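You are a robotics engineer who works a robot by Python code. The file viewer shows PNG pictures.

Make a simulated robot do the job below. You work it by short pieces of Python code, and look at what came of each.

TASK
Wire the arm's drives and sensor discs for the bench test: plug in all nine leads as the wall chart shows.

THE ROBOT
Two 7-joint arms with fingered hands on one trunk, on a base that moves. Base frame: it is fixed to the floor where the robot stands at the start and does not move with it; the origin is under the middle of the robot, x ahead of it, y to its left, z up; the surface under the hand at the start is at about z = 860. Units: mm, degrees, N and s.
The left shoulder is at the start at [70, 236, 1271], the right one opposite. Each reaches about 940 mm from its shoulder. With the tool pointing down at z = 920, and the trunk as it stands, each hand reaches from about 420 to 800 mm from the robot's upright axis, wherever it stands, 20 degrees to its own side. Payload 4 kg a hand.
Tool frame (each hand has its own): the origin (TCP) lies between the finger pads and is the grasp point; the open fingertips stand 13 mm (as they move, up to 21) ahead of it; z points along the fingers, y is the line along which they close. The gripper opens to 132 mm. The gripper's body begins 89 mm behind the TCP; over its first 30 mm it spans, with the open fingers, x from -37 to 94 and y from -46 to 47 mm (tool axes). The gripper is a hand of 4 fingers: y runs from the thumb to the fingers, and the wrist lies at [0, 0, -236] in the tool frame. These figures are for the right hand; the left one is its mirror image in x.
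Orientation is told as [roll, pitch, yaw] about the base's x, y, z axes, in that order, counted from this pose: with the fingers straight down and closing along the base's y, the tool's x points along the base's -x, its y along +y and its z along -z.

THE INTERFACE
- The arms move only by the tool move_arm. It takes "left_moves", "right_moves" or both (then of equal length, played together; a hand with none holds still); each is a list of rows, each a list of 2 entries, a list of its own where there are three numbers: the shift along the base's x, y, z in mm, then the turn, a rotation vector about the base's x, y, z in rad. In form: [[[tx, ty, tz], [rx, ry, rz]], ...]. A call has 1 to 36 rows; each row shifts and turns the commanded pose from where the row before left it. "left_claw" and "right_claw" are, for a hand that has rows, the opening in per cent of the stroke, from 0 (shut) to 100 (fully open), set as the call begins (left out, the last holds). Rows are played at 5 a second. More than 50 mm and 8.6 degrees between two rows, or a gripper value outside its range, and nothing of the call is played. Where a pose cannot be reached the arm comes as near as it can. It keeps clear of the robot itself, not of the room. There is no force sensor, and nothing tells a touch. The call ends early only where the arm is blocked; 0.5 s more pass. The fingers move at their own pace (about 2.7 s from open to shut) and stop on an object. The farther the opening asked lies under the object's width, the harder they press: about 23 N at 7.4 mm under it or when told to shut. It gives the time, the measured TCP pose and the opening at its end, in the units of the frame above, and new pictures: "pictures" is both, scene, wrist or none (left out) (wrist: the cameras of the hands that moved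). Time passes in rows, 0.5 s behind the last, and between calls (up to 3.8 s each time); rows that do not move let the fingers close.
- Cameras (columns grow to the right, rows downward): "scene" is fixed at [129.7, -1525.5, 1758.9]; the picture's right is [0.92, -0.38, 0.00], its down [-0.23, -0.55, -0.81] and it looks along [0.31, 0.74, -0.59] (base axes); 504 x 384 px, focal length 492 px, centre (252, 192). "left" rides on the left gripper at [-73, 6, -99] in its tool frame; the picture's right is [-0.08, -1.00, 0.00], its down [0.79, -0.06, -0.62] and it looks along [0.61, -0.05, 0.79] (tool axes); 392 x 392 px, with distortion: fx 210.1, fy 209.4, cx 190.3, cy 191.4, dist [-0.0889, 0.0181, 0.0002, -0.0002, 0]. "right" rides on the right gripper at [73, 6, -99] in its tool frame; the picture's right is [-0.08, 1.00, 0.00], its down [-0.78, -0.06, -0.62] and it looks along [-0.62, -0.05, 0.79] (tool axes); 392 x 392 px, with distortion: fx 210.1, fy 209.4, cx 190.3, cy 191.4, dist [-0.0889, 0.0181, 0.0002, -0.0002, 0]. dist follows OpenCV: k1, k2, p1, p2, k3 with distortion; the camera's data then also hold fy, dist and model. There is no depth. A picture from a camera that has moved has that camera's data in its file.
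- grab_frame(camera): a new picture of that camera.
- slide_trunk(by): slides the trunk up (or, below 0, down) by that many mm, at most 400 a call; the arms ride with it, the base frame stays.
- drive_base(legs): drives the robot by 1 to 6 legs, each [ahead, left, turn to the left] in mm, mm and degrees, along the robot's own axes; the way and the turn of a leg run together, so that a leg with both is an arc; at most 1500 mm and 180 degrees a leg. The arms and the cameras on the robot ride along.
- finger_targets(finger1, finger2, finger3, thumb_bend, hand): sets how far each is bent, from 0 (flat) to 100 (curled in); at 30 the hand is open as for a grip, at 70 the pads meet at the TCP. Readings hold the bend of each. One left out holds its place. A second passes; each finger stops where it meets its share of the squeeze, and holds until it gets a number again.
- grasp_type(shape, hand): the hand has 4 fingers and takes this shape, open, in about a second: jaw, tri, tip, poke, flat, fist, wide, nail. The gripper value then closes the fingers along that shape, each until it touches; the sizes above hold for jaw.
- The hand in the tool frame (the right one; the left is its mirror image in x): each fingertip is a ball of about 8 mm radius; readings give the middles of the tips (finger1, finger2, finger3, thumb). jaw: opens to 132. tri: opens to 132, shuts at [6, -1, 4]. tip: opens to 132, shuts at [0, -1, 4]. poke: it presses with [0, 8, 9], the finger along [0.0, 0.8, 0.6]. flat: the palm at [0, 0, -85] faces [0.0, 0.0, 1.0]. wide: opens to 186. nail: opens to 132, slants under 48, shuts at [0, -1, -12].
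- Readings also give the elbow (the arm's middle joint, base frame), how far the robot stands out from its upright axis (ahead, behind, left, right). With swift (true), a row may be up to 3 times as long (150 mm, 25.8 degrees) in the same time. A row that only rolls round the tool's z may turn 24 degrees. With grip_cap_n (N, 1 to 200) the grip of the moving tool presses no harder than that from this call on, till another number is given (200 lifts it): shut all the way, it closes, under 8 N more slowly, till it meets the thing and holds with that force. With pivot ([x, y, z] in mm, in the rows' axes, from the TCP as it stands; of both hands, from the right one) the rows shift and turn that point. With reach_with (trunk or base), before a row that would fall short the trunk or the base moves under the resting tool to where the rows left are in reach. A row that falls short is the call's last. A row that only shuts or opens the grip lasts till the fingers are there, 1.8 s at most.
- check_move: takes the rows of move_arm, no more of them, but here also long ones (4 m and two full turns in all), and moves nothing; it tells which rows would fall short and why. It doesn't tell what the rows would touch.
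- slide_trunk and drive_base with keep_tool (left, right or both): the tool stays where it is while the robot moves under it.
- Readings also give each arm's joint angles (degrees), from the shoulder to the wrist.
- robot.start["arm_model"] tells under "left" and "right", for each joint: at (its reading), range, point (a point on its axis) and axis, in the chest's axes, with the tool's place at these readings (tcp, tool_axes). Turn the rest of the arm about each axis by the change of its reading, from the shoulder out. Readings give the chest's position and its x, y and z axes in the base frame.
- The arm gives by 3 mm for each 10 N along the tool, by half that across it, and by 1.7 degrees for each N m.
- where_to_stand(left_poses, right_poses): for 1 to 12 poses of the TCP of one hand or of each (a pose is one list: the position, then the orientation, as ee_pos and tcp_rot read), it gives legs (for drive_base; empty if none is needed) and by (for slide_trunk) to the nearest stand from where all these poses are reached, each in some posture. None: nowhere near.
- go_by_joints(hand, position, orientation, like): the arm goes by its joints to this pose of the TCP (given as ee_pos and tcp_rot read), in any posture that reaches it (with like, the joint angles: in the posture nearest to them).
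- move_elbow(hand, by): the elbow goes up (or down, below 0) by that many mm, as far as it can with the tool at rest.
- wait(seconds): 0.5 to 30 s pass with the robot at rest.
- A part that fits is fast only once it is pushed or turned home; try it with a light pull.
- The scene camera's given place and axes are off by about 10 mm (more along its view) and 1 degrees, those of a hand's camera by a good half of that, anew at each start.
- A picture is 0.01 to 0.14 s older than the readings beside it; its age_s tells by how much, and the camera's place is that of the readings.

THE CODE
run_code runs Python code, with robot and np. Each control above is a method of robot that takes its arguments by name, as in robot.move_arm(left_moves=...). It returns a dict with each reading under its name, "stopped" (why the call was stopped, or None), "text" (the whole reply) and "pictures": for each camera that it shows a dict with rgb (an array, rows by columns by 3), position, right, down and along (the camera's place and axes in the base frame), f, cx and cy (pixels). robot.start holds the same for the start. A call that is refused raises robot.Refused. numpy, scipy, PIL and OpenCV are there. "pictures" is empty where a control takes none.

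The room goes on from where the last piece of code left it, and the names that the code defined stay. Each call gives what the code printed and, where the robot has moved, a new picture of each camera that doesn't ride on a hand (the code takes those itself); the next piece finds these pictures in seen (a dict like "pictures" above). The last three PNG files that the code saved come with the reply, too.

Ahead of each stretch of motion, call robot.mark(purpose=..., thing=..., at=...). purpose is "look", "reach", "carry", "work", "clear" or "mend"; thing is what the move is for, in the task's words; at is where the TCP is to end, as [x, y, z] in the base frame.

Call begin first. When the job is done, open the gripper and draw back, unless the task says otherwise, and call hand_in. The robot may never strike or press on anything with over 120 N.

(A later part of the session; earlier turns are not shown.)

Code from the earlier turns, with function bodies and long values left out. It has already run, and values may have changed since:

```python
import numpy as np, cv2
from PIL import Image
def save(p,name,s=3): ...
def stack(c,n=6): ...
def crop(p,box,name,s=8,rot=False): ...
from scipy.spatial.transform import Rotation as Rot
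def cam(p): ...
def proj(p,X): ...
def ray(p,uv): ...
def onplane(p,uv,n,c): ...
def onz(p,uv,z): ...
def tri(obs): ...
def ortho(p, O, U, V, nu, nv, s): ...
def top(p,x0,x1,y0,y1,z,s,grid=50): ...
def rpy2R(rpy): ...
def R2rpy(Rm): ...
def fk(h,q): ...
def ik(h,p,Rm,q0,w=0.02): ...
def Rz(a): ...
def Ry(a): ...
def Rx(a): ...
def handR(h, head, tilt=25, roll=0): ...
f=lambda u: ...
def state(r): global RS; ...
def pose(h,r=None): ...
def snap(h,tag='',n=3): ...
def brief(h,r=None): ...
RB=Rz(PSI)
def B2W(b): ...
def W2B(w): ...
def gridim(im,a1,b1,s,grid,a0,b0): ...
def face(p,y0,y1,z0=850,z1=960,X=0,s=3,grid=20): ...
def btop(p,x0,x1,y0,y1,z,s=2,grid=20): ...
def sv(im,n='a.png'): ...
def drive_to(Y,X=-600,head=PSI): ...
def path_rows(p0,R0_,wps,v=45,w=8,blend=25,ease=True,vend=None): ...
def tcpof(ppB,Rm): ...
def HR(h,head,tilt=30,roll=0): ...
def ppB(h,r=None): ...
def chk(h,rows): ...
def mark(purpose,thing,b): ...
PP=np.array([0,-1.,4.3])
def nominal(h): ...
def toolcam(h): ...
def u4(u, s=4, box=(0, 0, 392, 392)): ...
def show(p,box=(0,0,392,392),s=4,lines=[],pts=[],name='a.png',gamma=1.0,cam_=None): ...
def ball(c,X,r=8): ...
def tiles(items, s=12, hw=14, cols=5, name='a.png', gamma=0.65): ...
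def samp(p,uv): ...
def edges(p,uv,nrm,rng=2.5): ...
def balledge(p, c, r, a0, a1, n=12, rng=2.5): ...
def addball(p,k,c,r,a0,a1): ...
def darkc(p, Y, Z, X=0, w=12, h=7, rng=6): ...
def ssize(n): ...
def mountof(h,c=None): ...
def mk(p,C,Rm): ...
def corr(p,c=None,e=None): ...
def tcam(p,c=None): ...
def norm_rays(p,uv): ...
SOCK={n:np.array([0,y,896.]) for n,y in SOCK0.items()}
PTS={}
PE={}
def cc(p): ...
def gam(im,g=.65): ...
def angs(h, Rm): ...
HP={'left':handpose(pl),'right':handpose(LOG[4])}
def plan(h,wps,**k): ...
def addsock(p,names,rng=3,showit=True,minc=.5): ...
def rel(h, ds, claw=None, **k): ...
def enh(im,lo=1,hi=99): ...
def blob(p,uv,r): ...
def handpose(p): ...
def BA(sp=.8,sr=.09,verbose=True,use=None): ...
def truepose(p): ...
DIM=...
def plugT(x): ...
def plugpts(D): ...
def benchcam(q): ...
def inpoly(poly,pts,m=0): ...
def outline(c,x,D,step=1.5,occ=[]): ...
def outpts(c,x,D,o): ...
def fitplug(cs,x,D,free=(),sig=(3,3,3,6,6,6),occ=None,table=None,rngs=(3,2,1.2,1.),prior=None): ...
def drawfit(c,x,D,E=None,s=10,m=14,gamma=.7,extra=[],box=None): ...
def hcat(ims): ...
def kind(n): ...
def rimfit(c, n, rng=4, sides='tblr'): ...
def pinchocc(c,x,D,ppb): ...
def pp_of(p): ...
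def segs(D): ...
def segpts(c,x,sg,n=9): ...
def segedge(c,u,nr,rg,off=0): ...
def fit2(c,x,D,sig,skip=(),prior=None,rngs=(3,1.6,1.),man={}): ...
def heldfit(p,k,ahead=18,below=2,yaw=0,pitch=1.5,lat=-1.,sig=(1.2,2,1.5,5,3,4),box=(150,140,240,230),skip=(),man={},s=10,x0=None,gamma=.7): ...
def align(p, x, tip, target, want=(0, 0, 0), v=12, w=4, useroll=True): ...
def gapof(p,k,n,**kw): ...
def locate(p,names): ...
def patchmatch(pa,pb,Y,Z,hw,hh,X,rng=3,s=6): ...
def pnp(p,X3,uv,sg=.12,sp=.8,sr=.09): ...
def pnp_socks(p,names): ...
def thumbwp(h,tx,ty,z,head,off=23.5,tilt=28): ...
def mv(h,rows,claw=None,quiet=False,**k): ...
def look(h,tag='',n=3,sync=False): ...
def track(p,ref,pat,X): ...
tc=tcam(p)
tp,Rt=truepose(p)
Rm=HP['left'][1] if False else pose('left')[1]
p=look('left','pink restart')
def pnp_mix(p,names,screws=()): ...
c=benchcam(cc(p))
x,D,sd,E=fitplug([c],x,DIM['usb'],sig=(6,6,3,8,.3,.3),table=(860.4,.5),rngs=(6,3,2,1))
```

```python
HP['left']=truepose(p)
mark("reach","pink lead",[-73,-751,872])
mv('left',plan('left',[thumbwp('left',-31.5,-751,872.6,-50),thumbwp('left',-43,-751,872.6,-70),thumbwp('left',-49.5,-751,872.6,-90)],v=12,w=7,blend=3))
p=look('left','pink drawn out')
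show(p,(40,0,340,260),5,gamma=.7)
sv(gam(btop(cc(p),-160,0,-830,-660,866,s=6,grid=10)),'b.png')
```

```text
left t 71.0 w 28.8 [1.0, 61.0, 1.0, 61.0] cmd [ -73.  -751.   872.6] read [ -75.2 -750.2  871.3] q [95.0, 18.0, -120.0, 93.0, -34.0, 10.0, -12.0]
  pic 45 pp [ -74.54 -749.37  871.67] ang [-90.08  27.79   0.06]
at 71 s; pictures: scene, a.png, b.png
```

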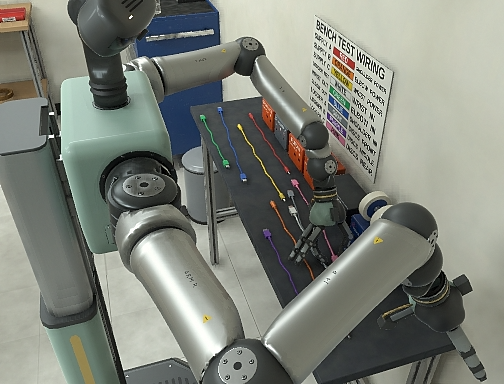

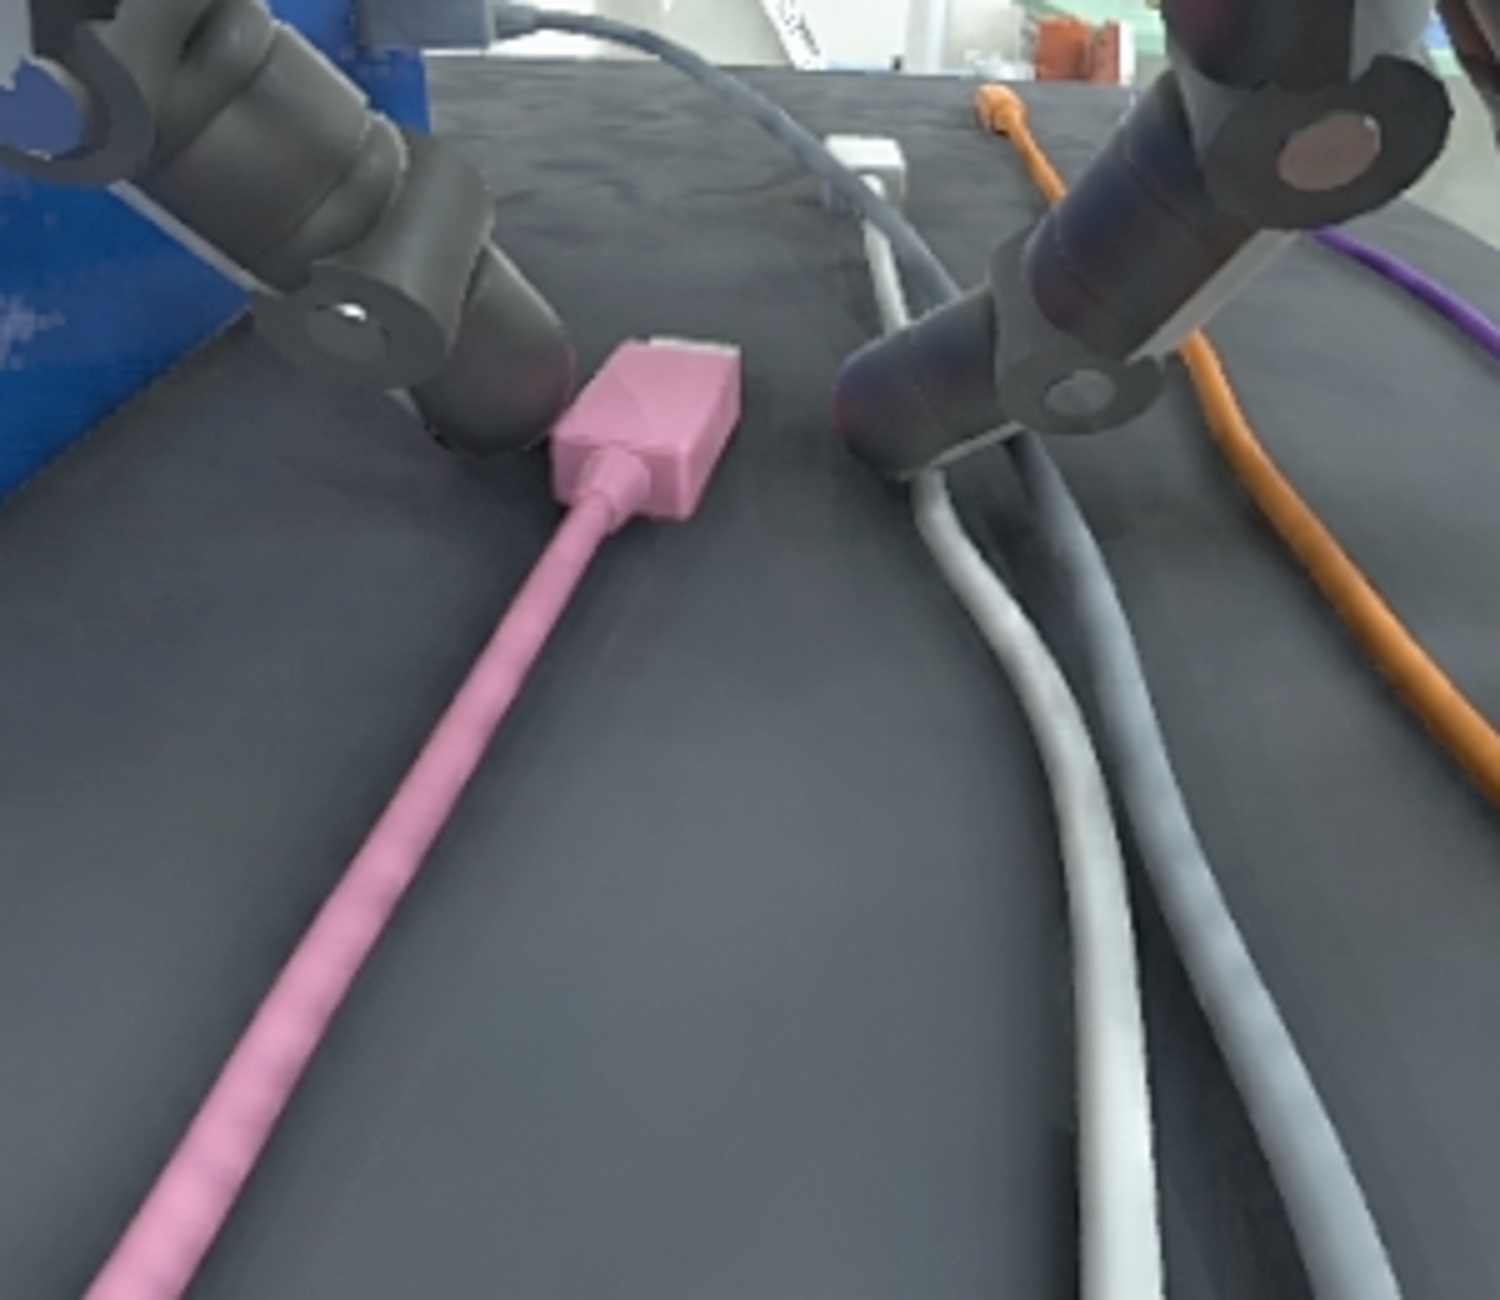

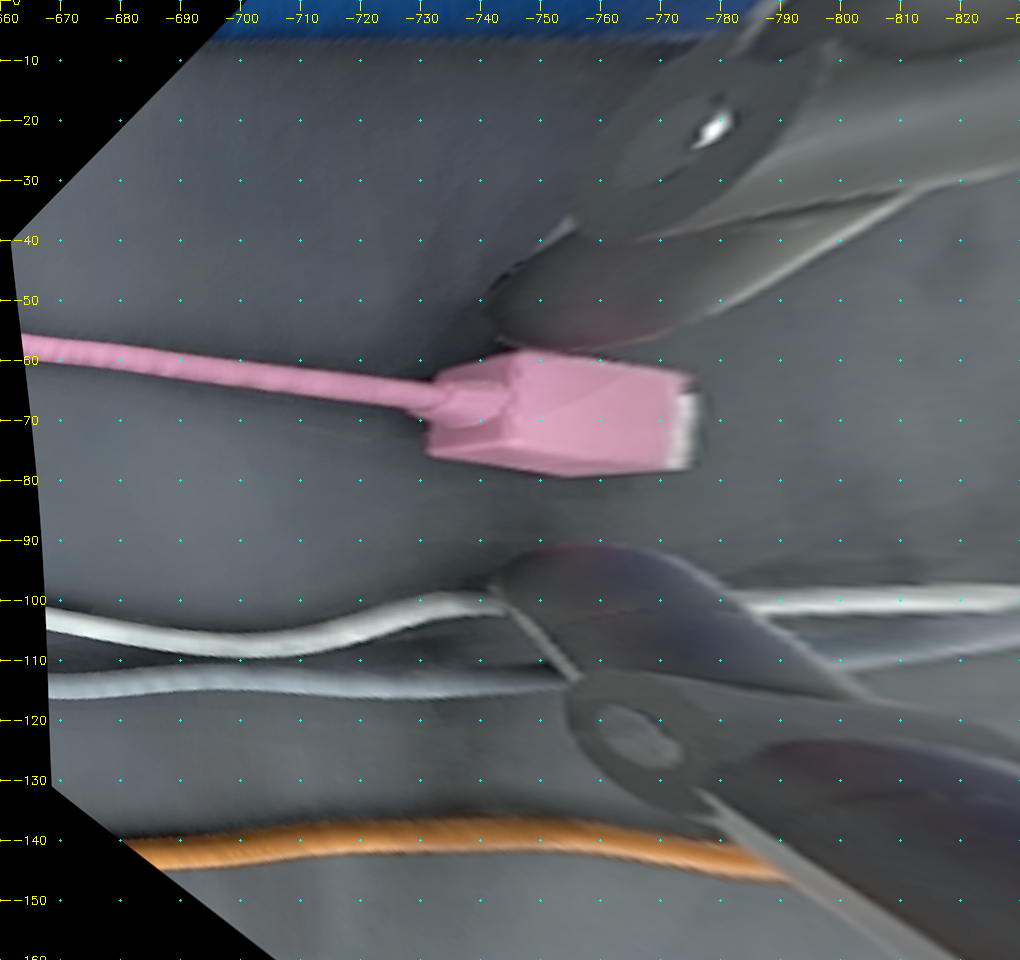

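```python
def tablefit(p,k,x0,rngs=(6,3,2,1),sig=(6,6,3,10,.3,.3),occ=None):
    c=benchcam(cc(p)); x,D,sd,E=fitplug([c],x0,DIM[k],sig=sig,table=(860.5,.6),rngs=rngs,occ=occ); pb=pp_of(p)
    print(' lying plug',x.round(2),'sd',sd[:4].round(2),'| pp in plug frame',(plugT(x)[1].T@(pb-x[:3])).round(1)); return x,c,E[0]
x,c,E=tablefit(p,'usb',[-72,-768,865,-98,0,0])
rel('left',[(0,0,-.9,0,0,-6)])
rel('left',[(0,0,0)],claw=0,grip_cap_n=4)
HP['left']=(HP['left'][0]+RB@[-1.3,1.2,-.7],HP['left'][1])
mark("carry","pink lead",[-108,-733,876])
mv('left',plan('left',[([-75,-749.5,880.5],HR('left',-96,28)),([-108,-733,880],HR('left',-96,28))],v=11,blend=3))
p=look('left','pink over cords')
show(p,(90,60,290,260),7,gamma=.7)
sv(gam(btop(cc(p),-140,-70,-800,-660,862.6,s=8,grid=10)),'b.png')
```

```text
lying plug [ -70.92 -766.94  864.23  -98.65   -0.06    0.02] sd [0.11 0.57 0.29 0.48] | pp in plug frame [-16.8  -6.2   7.4]
left t 71.5 w 28.9 [1.0, 61.0, 1.0, 61.0] cmd [ -73.2 -751.1  871.7] read [ -75.1 -750.4  872. ] q [96.0, 16.0, -122.0, 91.0, -33.0, 15.0, -17.0]
left t 73.0 w 9.3 [8.0, 66.0, 8.0, 67.0] cmd [ -73.2 -751.1  871.7] read [ -76.6 -750.2  873.1] q [96.0, 16.0, -122.0, 91.0, -33.0, 15.0, -17.0]
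left t 74.6 w 9.3 [13.0, 66.0, 13.0, 67.0] cmd [-108. -733.  880.] read [-107.6 -732.6  880.2] q [98.0, 21.0, -122.0, 100.0, -34.0, 11.0, -16.0]
  pic 46 pp [-107.53 -732.64  879.75] ang [-96.25  27.81   0.03]
at 75 s; pictures: scene, a.png, b.png
```

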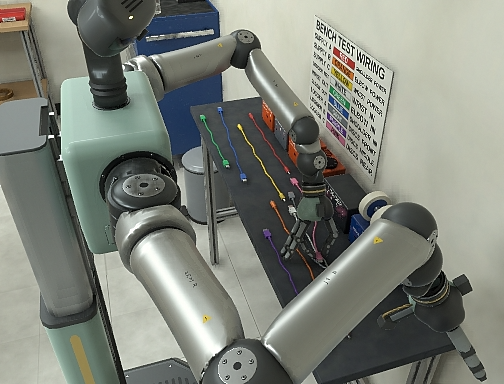

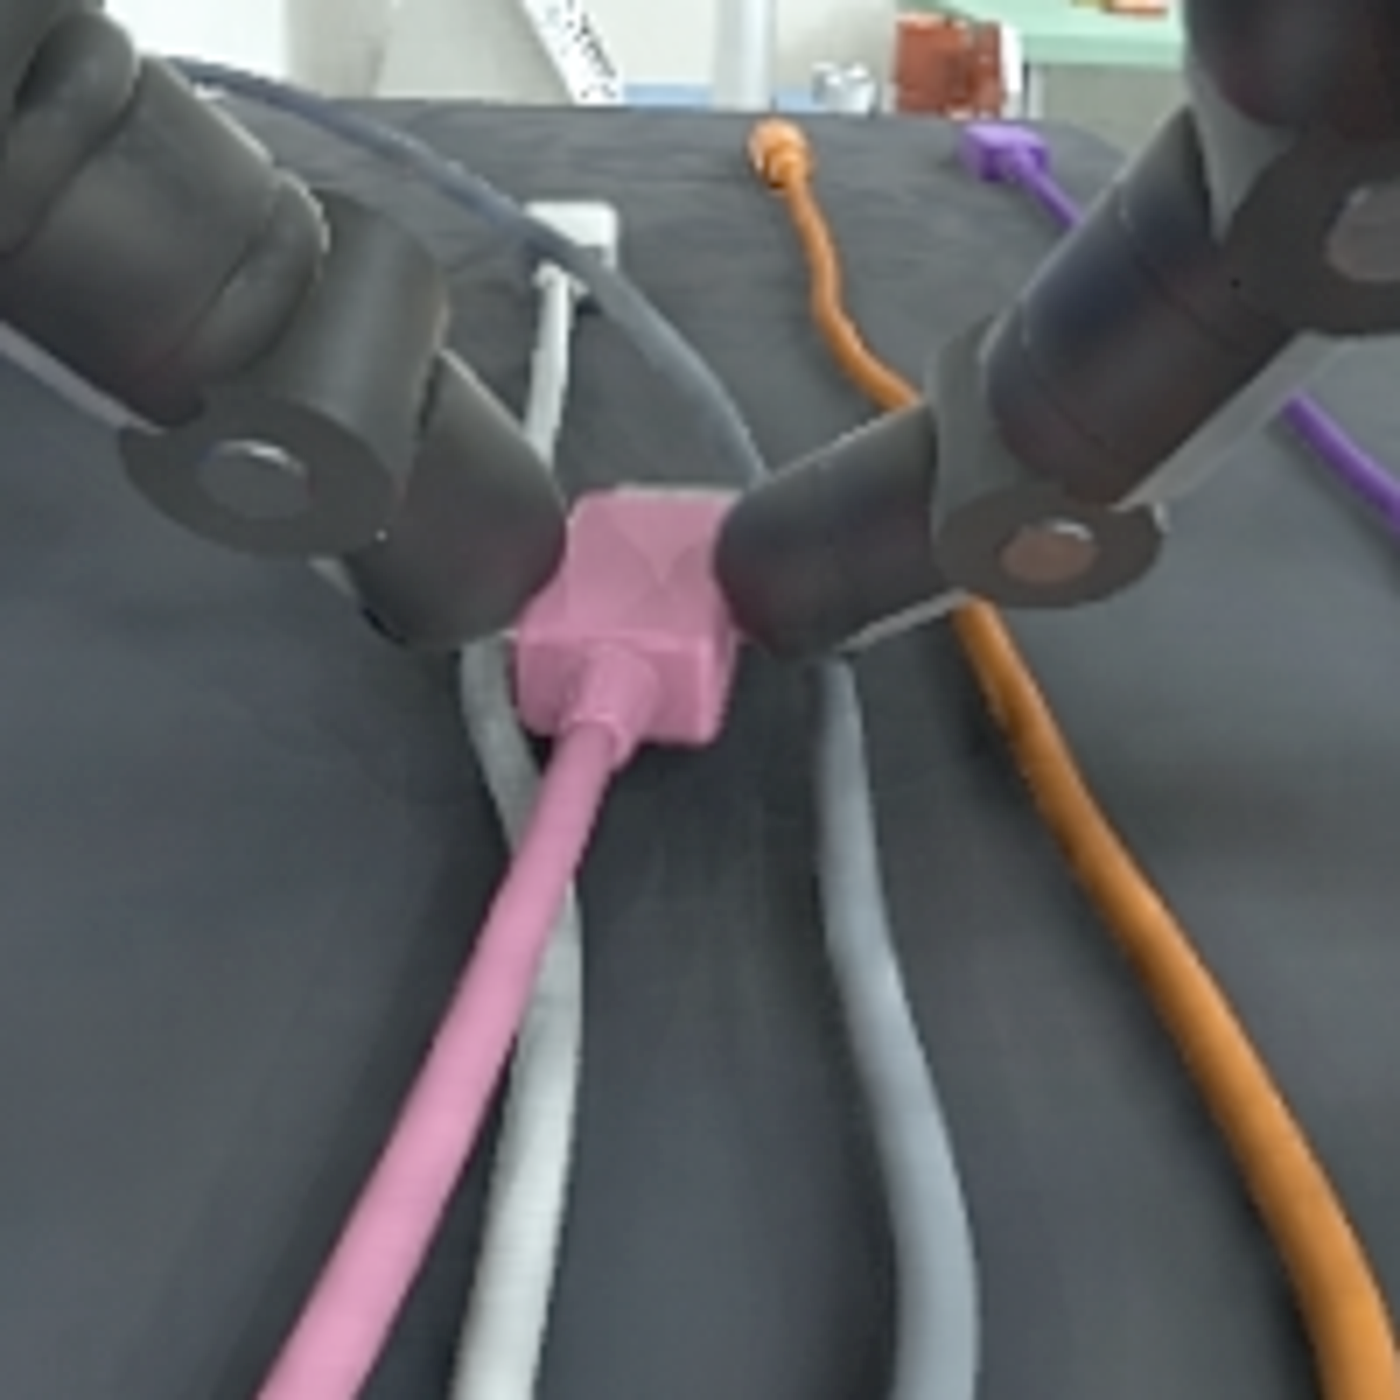

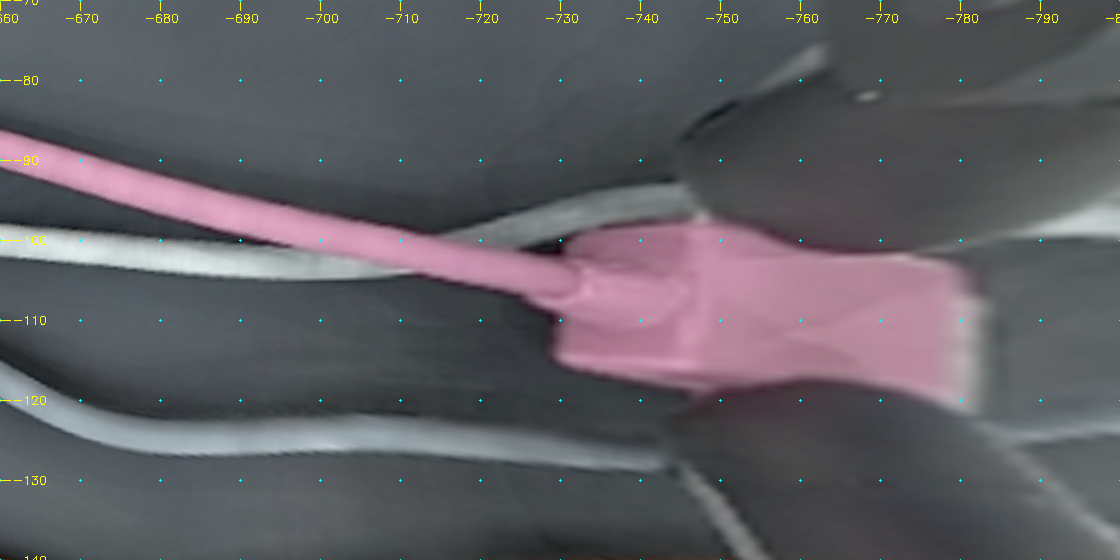

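```python
rel('left',[(7,-7,0),(6.6,-7,0),(0,0,-3.6)])
rel('left',[(0,0,0),(0,0,0),(0,0,-3,0,0,-1.5),(0,0,-2.9,0,0,-1.5)],claw=12.8)
p=look('left','pink on cord')
x,tip,im=heldfit(p,'usb',ahead=17,below=2.3,pitch=0,box=(130,110,260,230),s=9,sig=(2,2,1.5,6,4,8)); sv(im)
```

```text
left t 75.7 w 9.1 [13.0, 66.0, 13.0, 67.0] cmd [ -94.4 -747.   876.4] read [ -93.6 -747.3  876.3] q [97.0, 18.0, -121.0, 96.0, -34.0, 12.0, -16.0]
left t 77.8 w 18.6 [3.0, 65.0, 3.0, 64.0] cmd [ -94.5 -747.   870.5] read [ -95.3 -748.5  870.7] q [96.0, 18.0, -122.0, 94.0, -34.0, 14.0, -19.0]
  pic 47 pp [ -94.67 -748.43  870.88] ang [-99.03  28.    -0.09]
 plug [ -98.2  -762.69  868.64 -100.44    0.62    1.61] sd [0.11 0.67 0.28 0.35 0.38 1.53] | from pp [14.63 -1.26 -2.24] tip [ -99.78 -771.24  868.73]
   {'sideL': -0.11, 'topL': 0.02, 'tipL': -0.11, 'frL': 0.33, 'sideR': -0.09, 'botR': 0.04, 'topR': 0.01, 'tipR': -0.01, 'frR': 0.37}
at 78 s; pictures: scene, a.png
```

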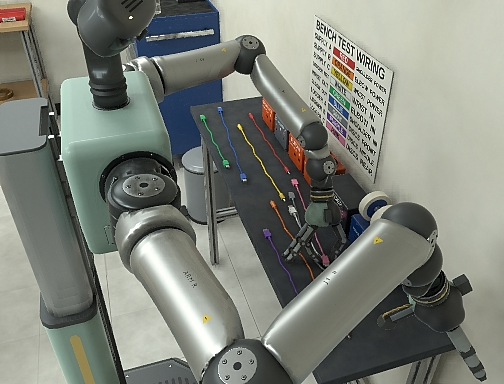

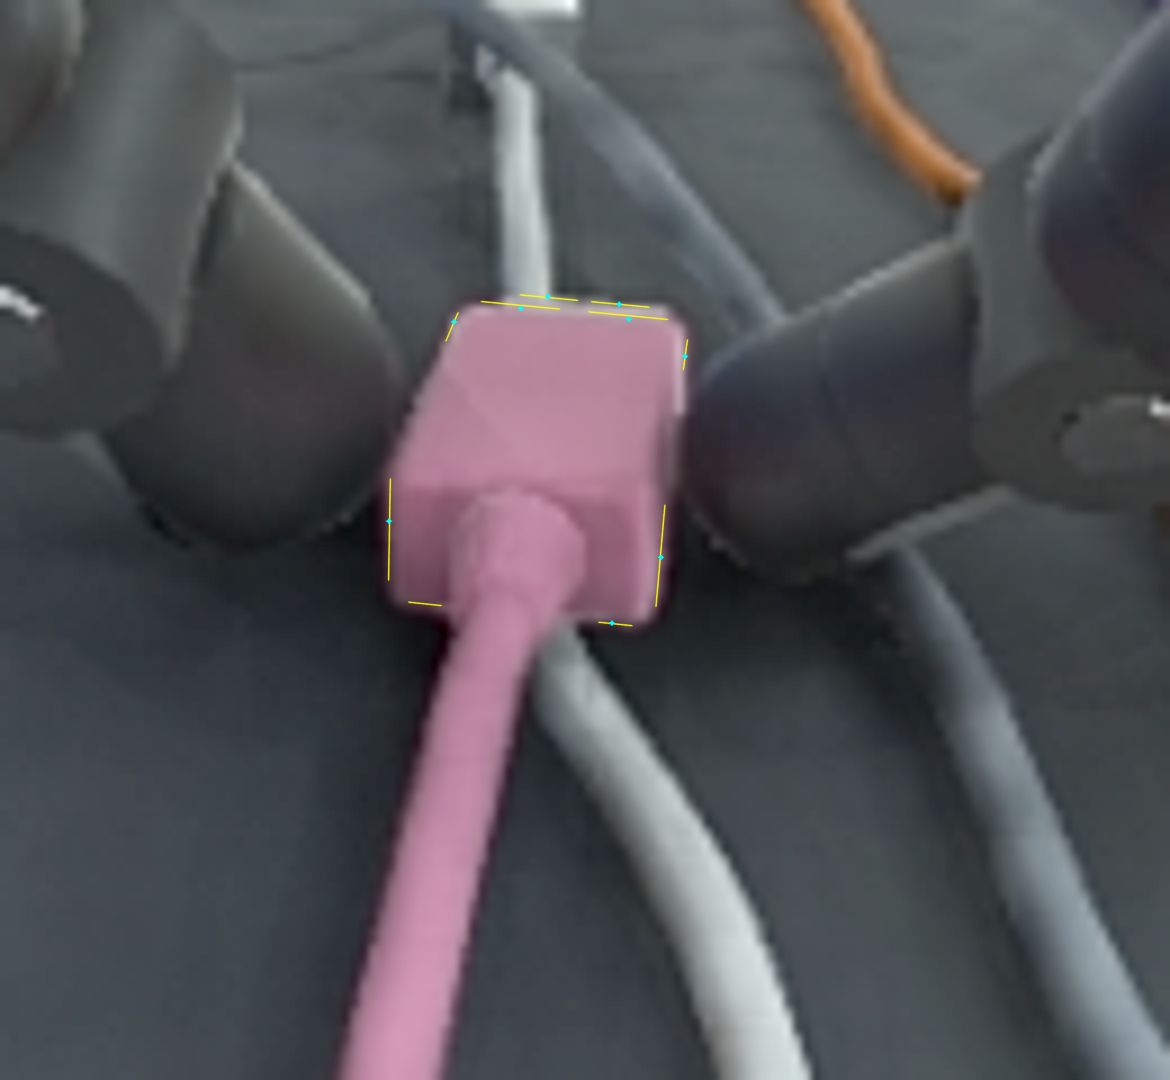

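```python
def regoto(h,p,x,ahead,dyaw,tilt,dz=0):
    # shift the open pinch along a propped plug (measured in picture p)
    tp,Rt=truepose(p); pb=pp_of(p); hd=x[3]+dyaw
    want=x[:3]+Rz(x[3])@[-ahead,0,0]+Rz(hd)@[0,1.2 if h=='left' else LATR,0]; d=want-pb; d[2]=dz
    R2=HR(h,hd,tilt)@Rt.T@HP[h][1]; p0=W2B(HP[h][0]+HP[h][1]@PP)
    print(' regrip shift',d.round(1)); return p0,d,R2
LATR=0
p0,d,R2=regoto('left',p,x,20,-1.5,30)
mv('left',plan('left',[(p0+d*.6+[0,0,1.2],R2),(p0+d,R2)],v=4,w=3,blend=0,ease=False))
rel('left',[(0,0,0)],claw=0,grip_cap_n=25)
r=state(robot.finger_targets(finger1=0,finger3=0,hand='left')); brief('left')
p=look('left','pink gripped')
x,tip,im=heldfit(p,'usb',ahead=20,below=2.3,pitch=0,box=(130,110,260,230),s=9,sig=(2,2,1.5,6,4,8)); sv(im)
```

```text
regrip shift [1.3 5.2 0. ]
left t 78.6 w 15.8 [1.0, 65.0, 2.0, 66.0] cmd [ -93.3 -741.9  870.5] read [ -94.6 -744.7  871.6] q [96.0, 19.0, -122.0, 93.0, -32.0, 17.0, -23.0]
left t 79.7 w 11.7 [10.0, 67.0, 12.0, 67.0] cmd [ -93.3 -741.9  870.5] read [ -93.2 -744.5  872. ] q [96.0, 19.0, -122.0, 93.0, -32.0, 17.0, -23.0]
left None t 80.7 [642.9, -732.0, 875.7] [-0.3, 29.9, 73.5] w 106.2 [0.0, 67.0, 13.0, 67.0] [[-22.8, 104.7, -14.5], [-0.3, 13.0, 5.1], [22.3, 89.7, -2.0], [-0.4, -14.4, 2.9]] [95.9, 18.7, -122.2, 93.2, -32.0, 16.9, -23.1]
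  pic 48 pp [ -93.49 -743.49  871.81] ang [-101.84   29.92    0.21]
 plug [ -98.16 -763.07  869.24  -99.47    2.24    6.28] sd [0.13 0.61 0.25 0.32 0.34 0.81] | from pp [20.12 -0.55 -2.56] tip [ -99.59 -771.65  869.58]
   {'sideL': -0.02, 'botL': 0.09, 'topL': -0.02, 'tipL': 0.02, 'frL': 0.6, 'sideR': -0.03, 'botR': -0.03, 'topR': -0.01, 'tipR': -0.17, 'frR': 0.51}
at 81 s; pictures: scene, a.png
```

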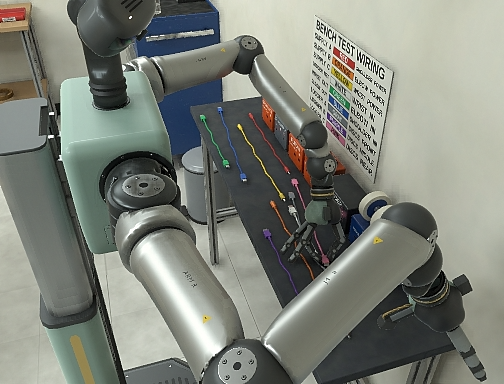

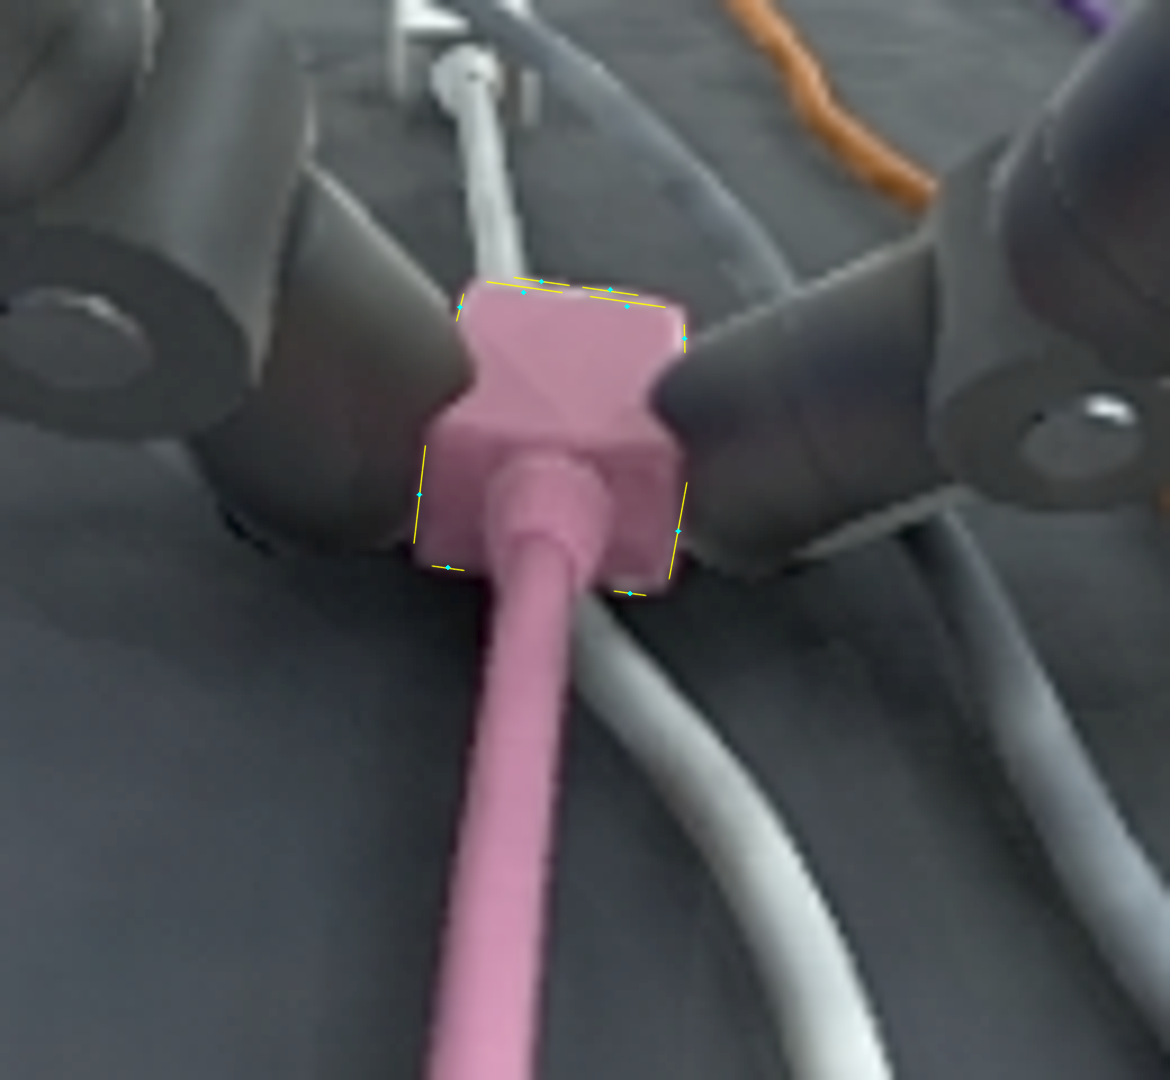

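```python
def carrypose(h,p,x,sock,gap=20,k='usb',useroll=True):
    # hand pose that puts the held plug square before the socket
    tp,Rt=truepose(p); t,Rp=plugT(x); tip=t+Rp[:,0]*DIM[k]['l']; Rw=np.eye(3) if useroll else plugT([0,0,0,0,0,x[5]])[1]
    dR=RB@Rw@Rp.T@RB.T; tp2=B2W(SOCK[sock]-[gap,0,0])+dR@(tp-B2W(tip)); R2=dR@Rt
    return W2B(tp2+R2@PP),R2
pe,Re=carrypose('left',p,x,'REAR',18); print(pe,angs('left',Re))
mark("carry","pink lead",pe)
rows=plan('left',[([-95,-745,890],HR('left',-100,30)),([-108,-748,905],HR('left',-60,29,-3)),([-95,-735,904],HR('left',-20,28,-6)),(pe,Re)],v=25,w=7.5,blend=12)
mv('left',rows); brief('left')
p=look('left','pink at REAR',5)
pnp_mix(p,['REAR'],['scD'])
x,tip,im=heldfit(p,'usb',ahead=20,below=2.5,yaw=2.4,pitch=0,box=(130,130,260,240),s=9); sv(im)
show(p,s=3,gamma=.7,name='b.png');
```

```text
[ -48.29149518 -721.79498762  903.37644572] [-2.39460149 27.94786283 -6.16527102]
left t 84.3 w 106.2 [0.0, 67.0, 13.0, 67.0] cmd [ -48.3 -721.8  903.4] read [ -48.4 -722.   904. ] q [94.0, 11.0, -109.0, 103.0, -64.0, -28.0, 88.0]
left None t 84.3 [688.1, -716.3, 907.9] [6.9, 27.5, 176.3] w 106.2 [0.0, 67.0, 13.0, 67.0] [[-22.8, 104.7, -14.5], [-0.3, 13.0, 5.1], [22.3, 89.7, -2.0], [-0.4, -14.4, 2.9]] [93.7, 11.3, -109.0, 103.2, -64.3, -28.2, 88.2]
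  pic 49 pp [ -48.2  -721.61  903.37] ang [-2.45 27.68 -6.09]
  pnp rms 1.82 [0.79 0.16 0.43] pp [ -47.29 -721.89  904.19]
 plug [ -27.89 -723.7   901.15   -0.62   -0.41   -1.85] sd [0.55 0.1  0.26 0.31 0.31 0.76] | from pp [19.46 -0.97 -3.04] tip [ -19.2  -723.79  901.08]
   {'sideL': 0.04, 'botL': -0.03, 'topL': -0.0, 'tipL': 0.1, 'frL': -0.69, 'sideR': 0.05, 'botR': -0.03, 'topR': -0.01, 'tipR': 0.06, 'frR': -0.76}
at 84 s; pictures: scene, a.png, b.png
```

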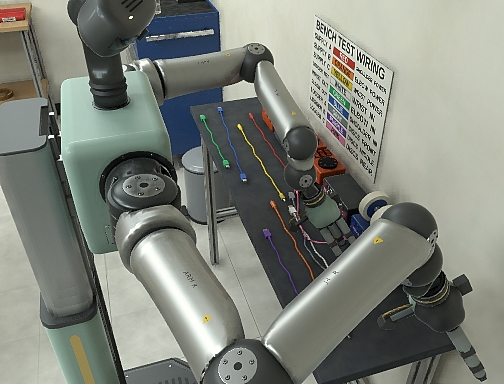

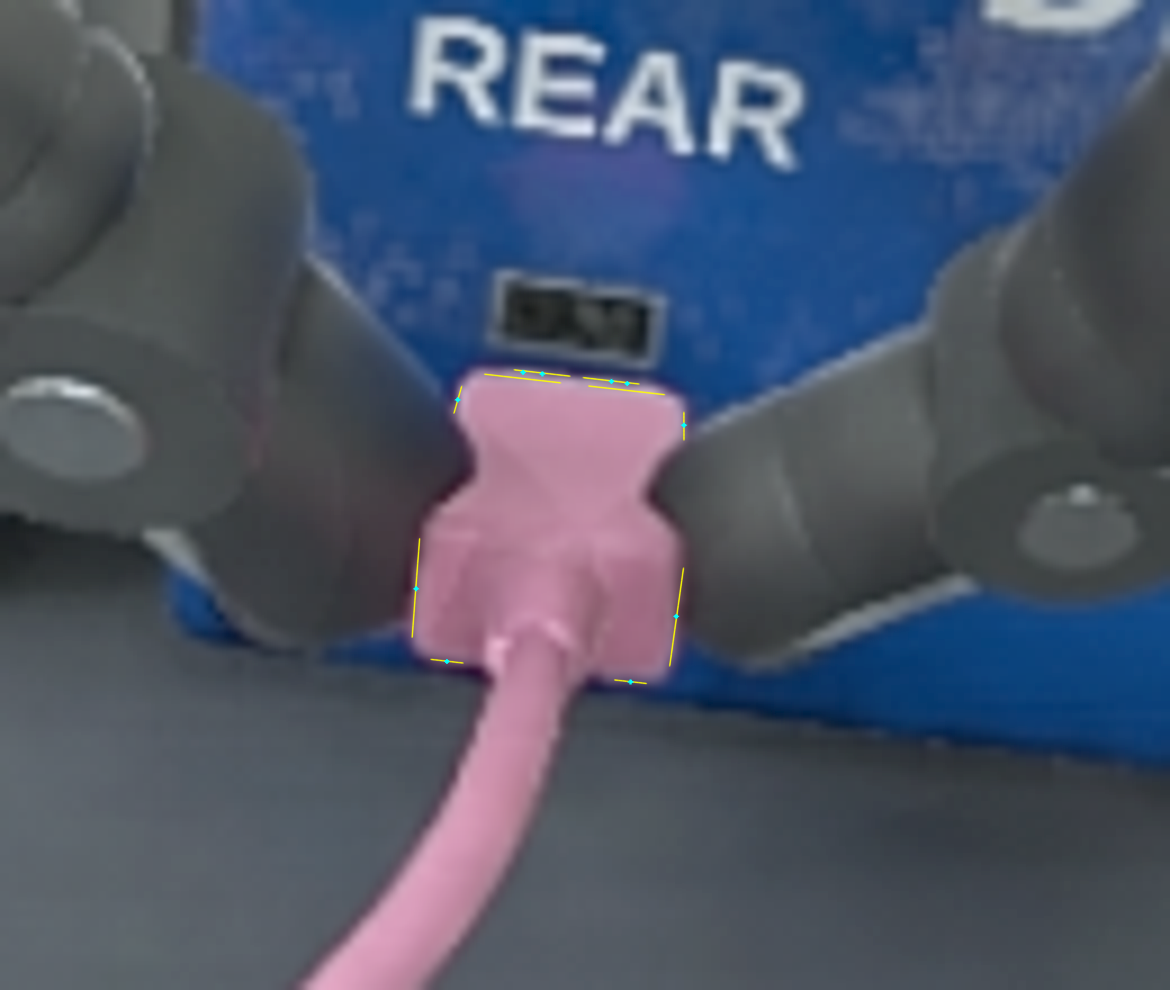

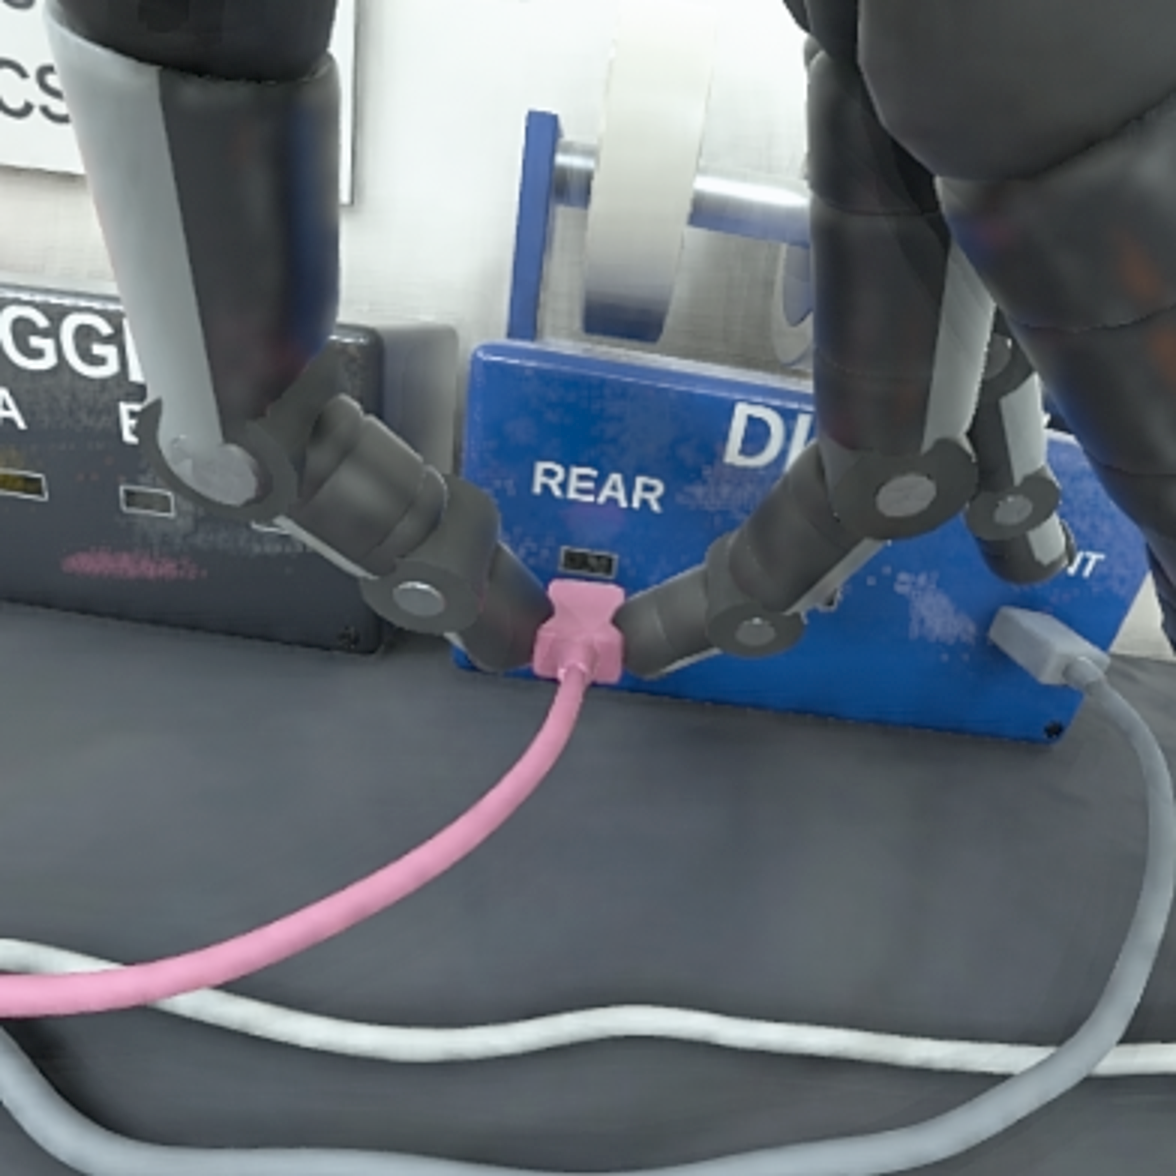

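```python
r=state(robot.finger_targets(finger3=0,hand='left')); brief('left')
p=look('left','pink at REAR b',5)
def pnp_mix(p,names,screws=(),rng=4):
    PE.pop(p['i'],None); c=benchcam(cc(p)); X3=[];uv=[];nm=[]
    for n in names:
        if kind(n)=='dc': u,b,q=darkc(cc(p),SOCK[n][1],SOCK[n][2],SOCK[n][0],5,5,rng)
        else: o,sz,q=rimfit(c,n,rng); u=proj(c,SOCK[n]+[0,o[0],o[1]])[0]
        if q>.55: X3.append(SOCK[n]); uv.append(u); nm.append(n)
    for n in screws:
        u=blob(p,proj(c,PTS[n])[0],2.6*210/np.linalg.norm(PTS[n]-c['position']))
        if u is not None: X3.append(PTS[n]); uv.append(u); nm.append(n)
    r=pnp(p,X3,uv,sg=.2); d=proj(benchcam(cc(p)),X3)-np.array(uv)
    print('  pnp',{n:e.round(2).tolist() for n,e in zip(nm,d)},'sd',r[1].round(2),'pp',pp_of(p).round(2)); return nm,uv
pnp_mix(p,['REAR','B'])
x,tip,im=heldfit(p,'usb',ahead=20,below=2.5,yaw=2.4,pitch=0,box=(130,130,260,240),s=9,skip=('fr',)); sv(im)
```

```text
left None t 85.2 [687.9, -716.7, 908.1] [6.9, 27.6, 176.2] w 106.2 [0.0, 67.0, 13.0, 67.0] [[-22.8, 104.7, -14.5], [-0.3, 13.0, 5.1], [22.3, 89.7, -2.0], [-0.4, -14.4, 2.9]] [93.8, 11.3, -109.1, 103.2, -64.3, -28.3, 88.2]
  pic 50 pp [ -48.4  -721.45  903.69] ang [-2.5  27.74 -6.07]
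  pnp {'REAR': [-0.05, 0.07], 'B': [0.0, -0.05]} sd [0.32 0.16 0.19] pp [ -48.12 -722.53  904.19]
 plug [ -28.55 -724.37  901.07   -0.75   -0.32   -2.06] sd [0.55 0.1  0.25 0.31 0.3  0.75] | from pp [19.63 -0.98 -3.12] tip [ -19.86 -724.48  901.02]
   {'sideL': 0.01, 'botL': -0.01, 'topL': -0.03, 'tipL': 0.01, 'sideR': 0.02, 'botR': 0.01, 'topR': -0.04, 'tipR': 0.0}
at 85 s; pictures: scene, a.png
```

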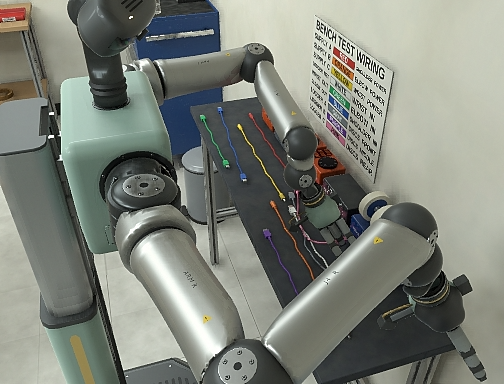

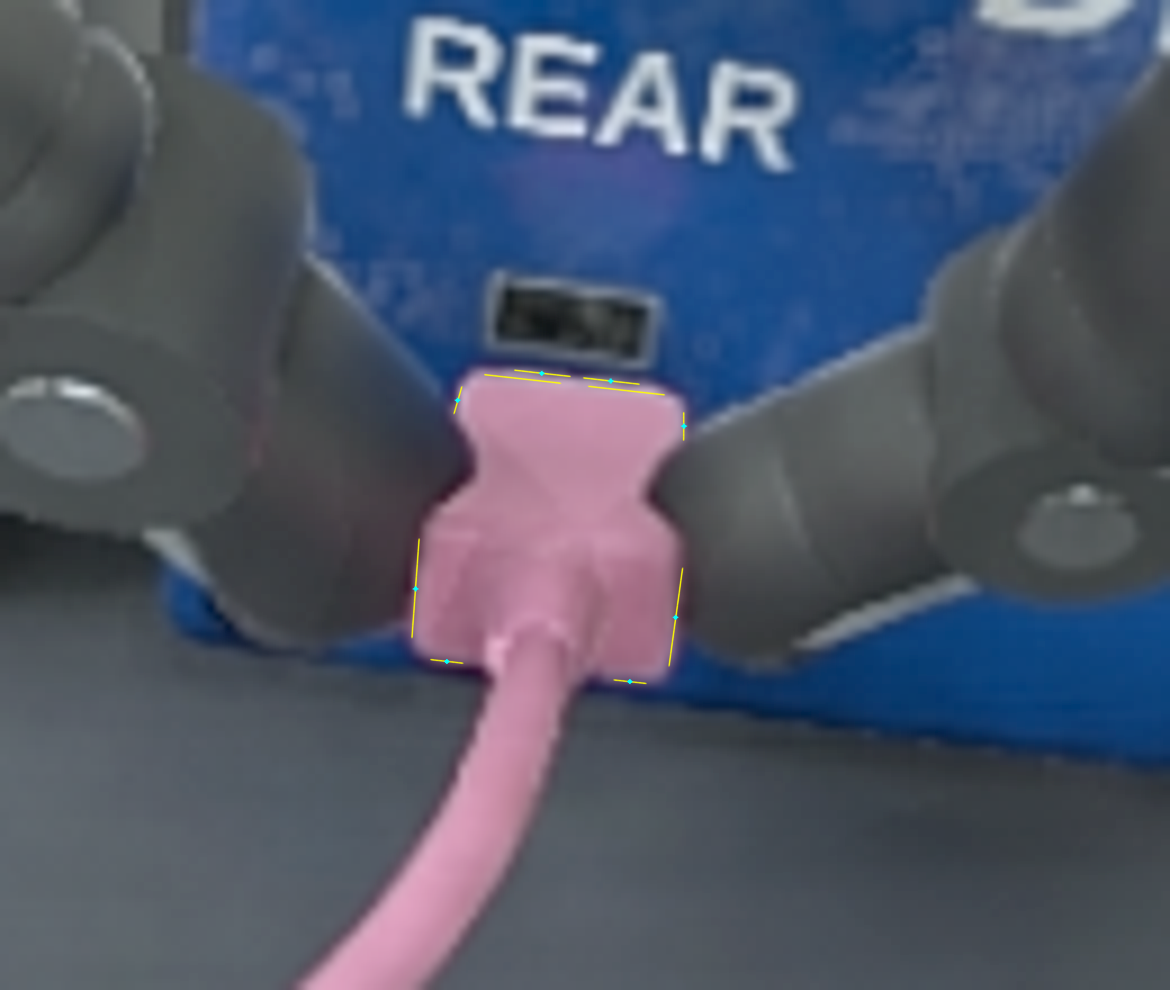

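```python
import inspect
brief('left')
print(x,tip,p['i'])
sv(show(p,s=3,gamma=.75,name=None),'a.png')
x,tip,im=heldfit(p,'usb',x0=x); sv(im,'b.png')
r=robot.grab_frame(camera='scene'); im=Image.fromarray(r['pictures']['scene']['rgb']); im.resize((1512,1152),Image.BICUBIC).save('c.png')
```

```text
left None t 85.2 [687.9, -716.7, 908.1] [6.9, 27.6, 176.2] w 106.2 [0.0, 67.0, 13.0, 67.0] [[-22.8, 104.7, -14.5], [-0.3, 13.0, 5.1], [22.3, 89.7, -2.0], [-0.4, -14.4, 2.9]] [93.8, 11.3, -109.1, 103.2, -64.3, -28.3, 88.2]
[ -28.55494603 -724.36619366  901.06588973   -0.74993107   -0.32249951   -2.05653156] [ -19.85582905 -724.48006087  901.01692049] 50
 plug [ -28.82 -724.38  901.19   -0.73   -0.44   -2.41] sd [0.54 0.1  0.25 0.3  0.31 0.75] | from pp [19.36 -1.01 -3.  ] tip [ -20.12 -724.49  901.12]
   {'sideL': 0.03, 'botL': -0.03, 'topL': 0.02, 'tipL': 0.07, 'frL': -0.79, 'sideR': 0.03, 'botR': -0.03, 'topR': 0.02, 'tipR': 0.07, 'frR': -0.69}
at 85 s; pictures: a.png, b.png, c.png
```

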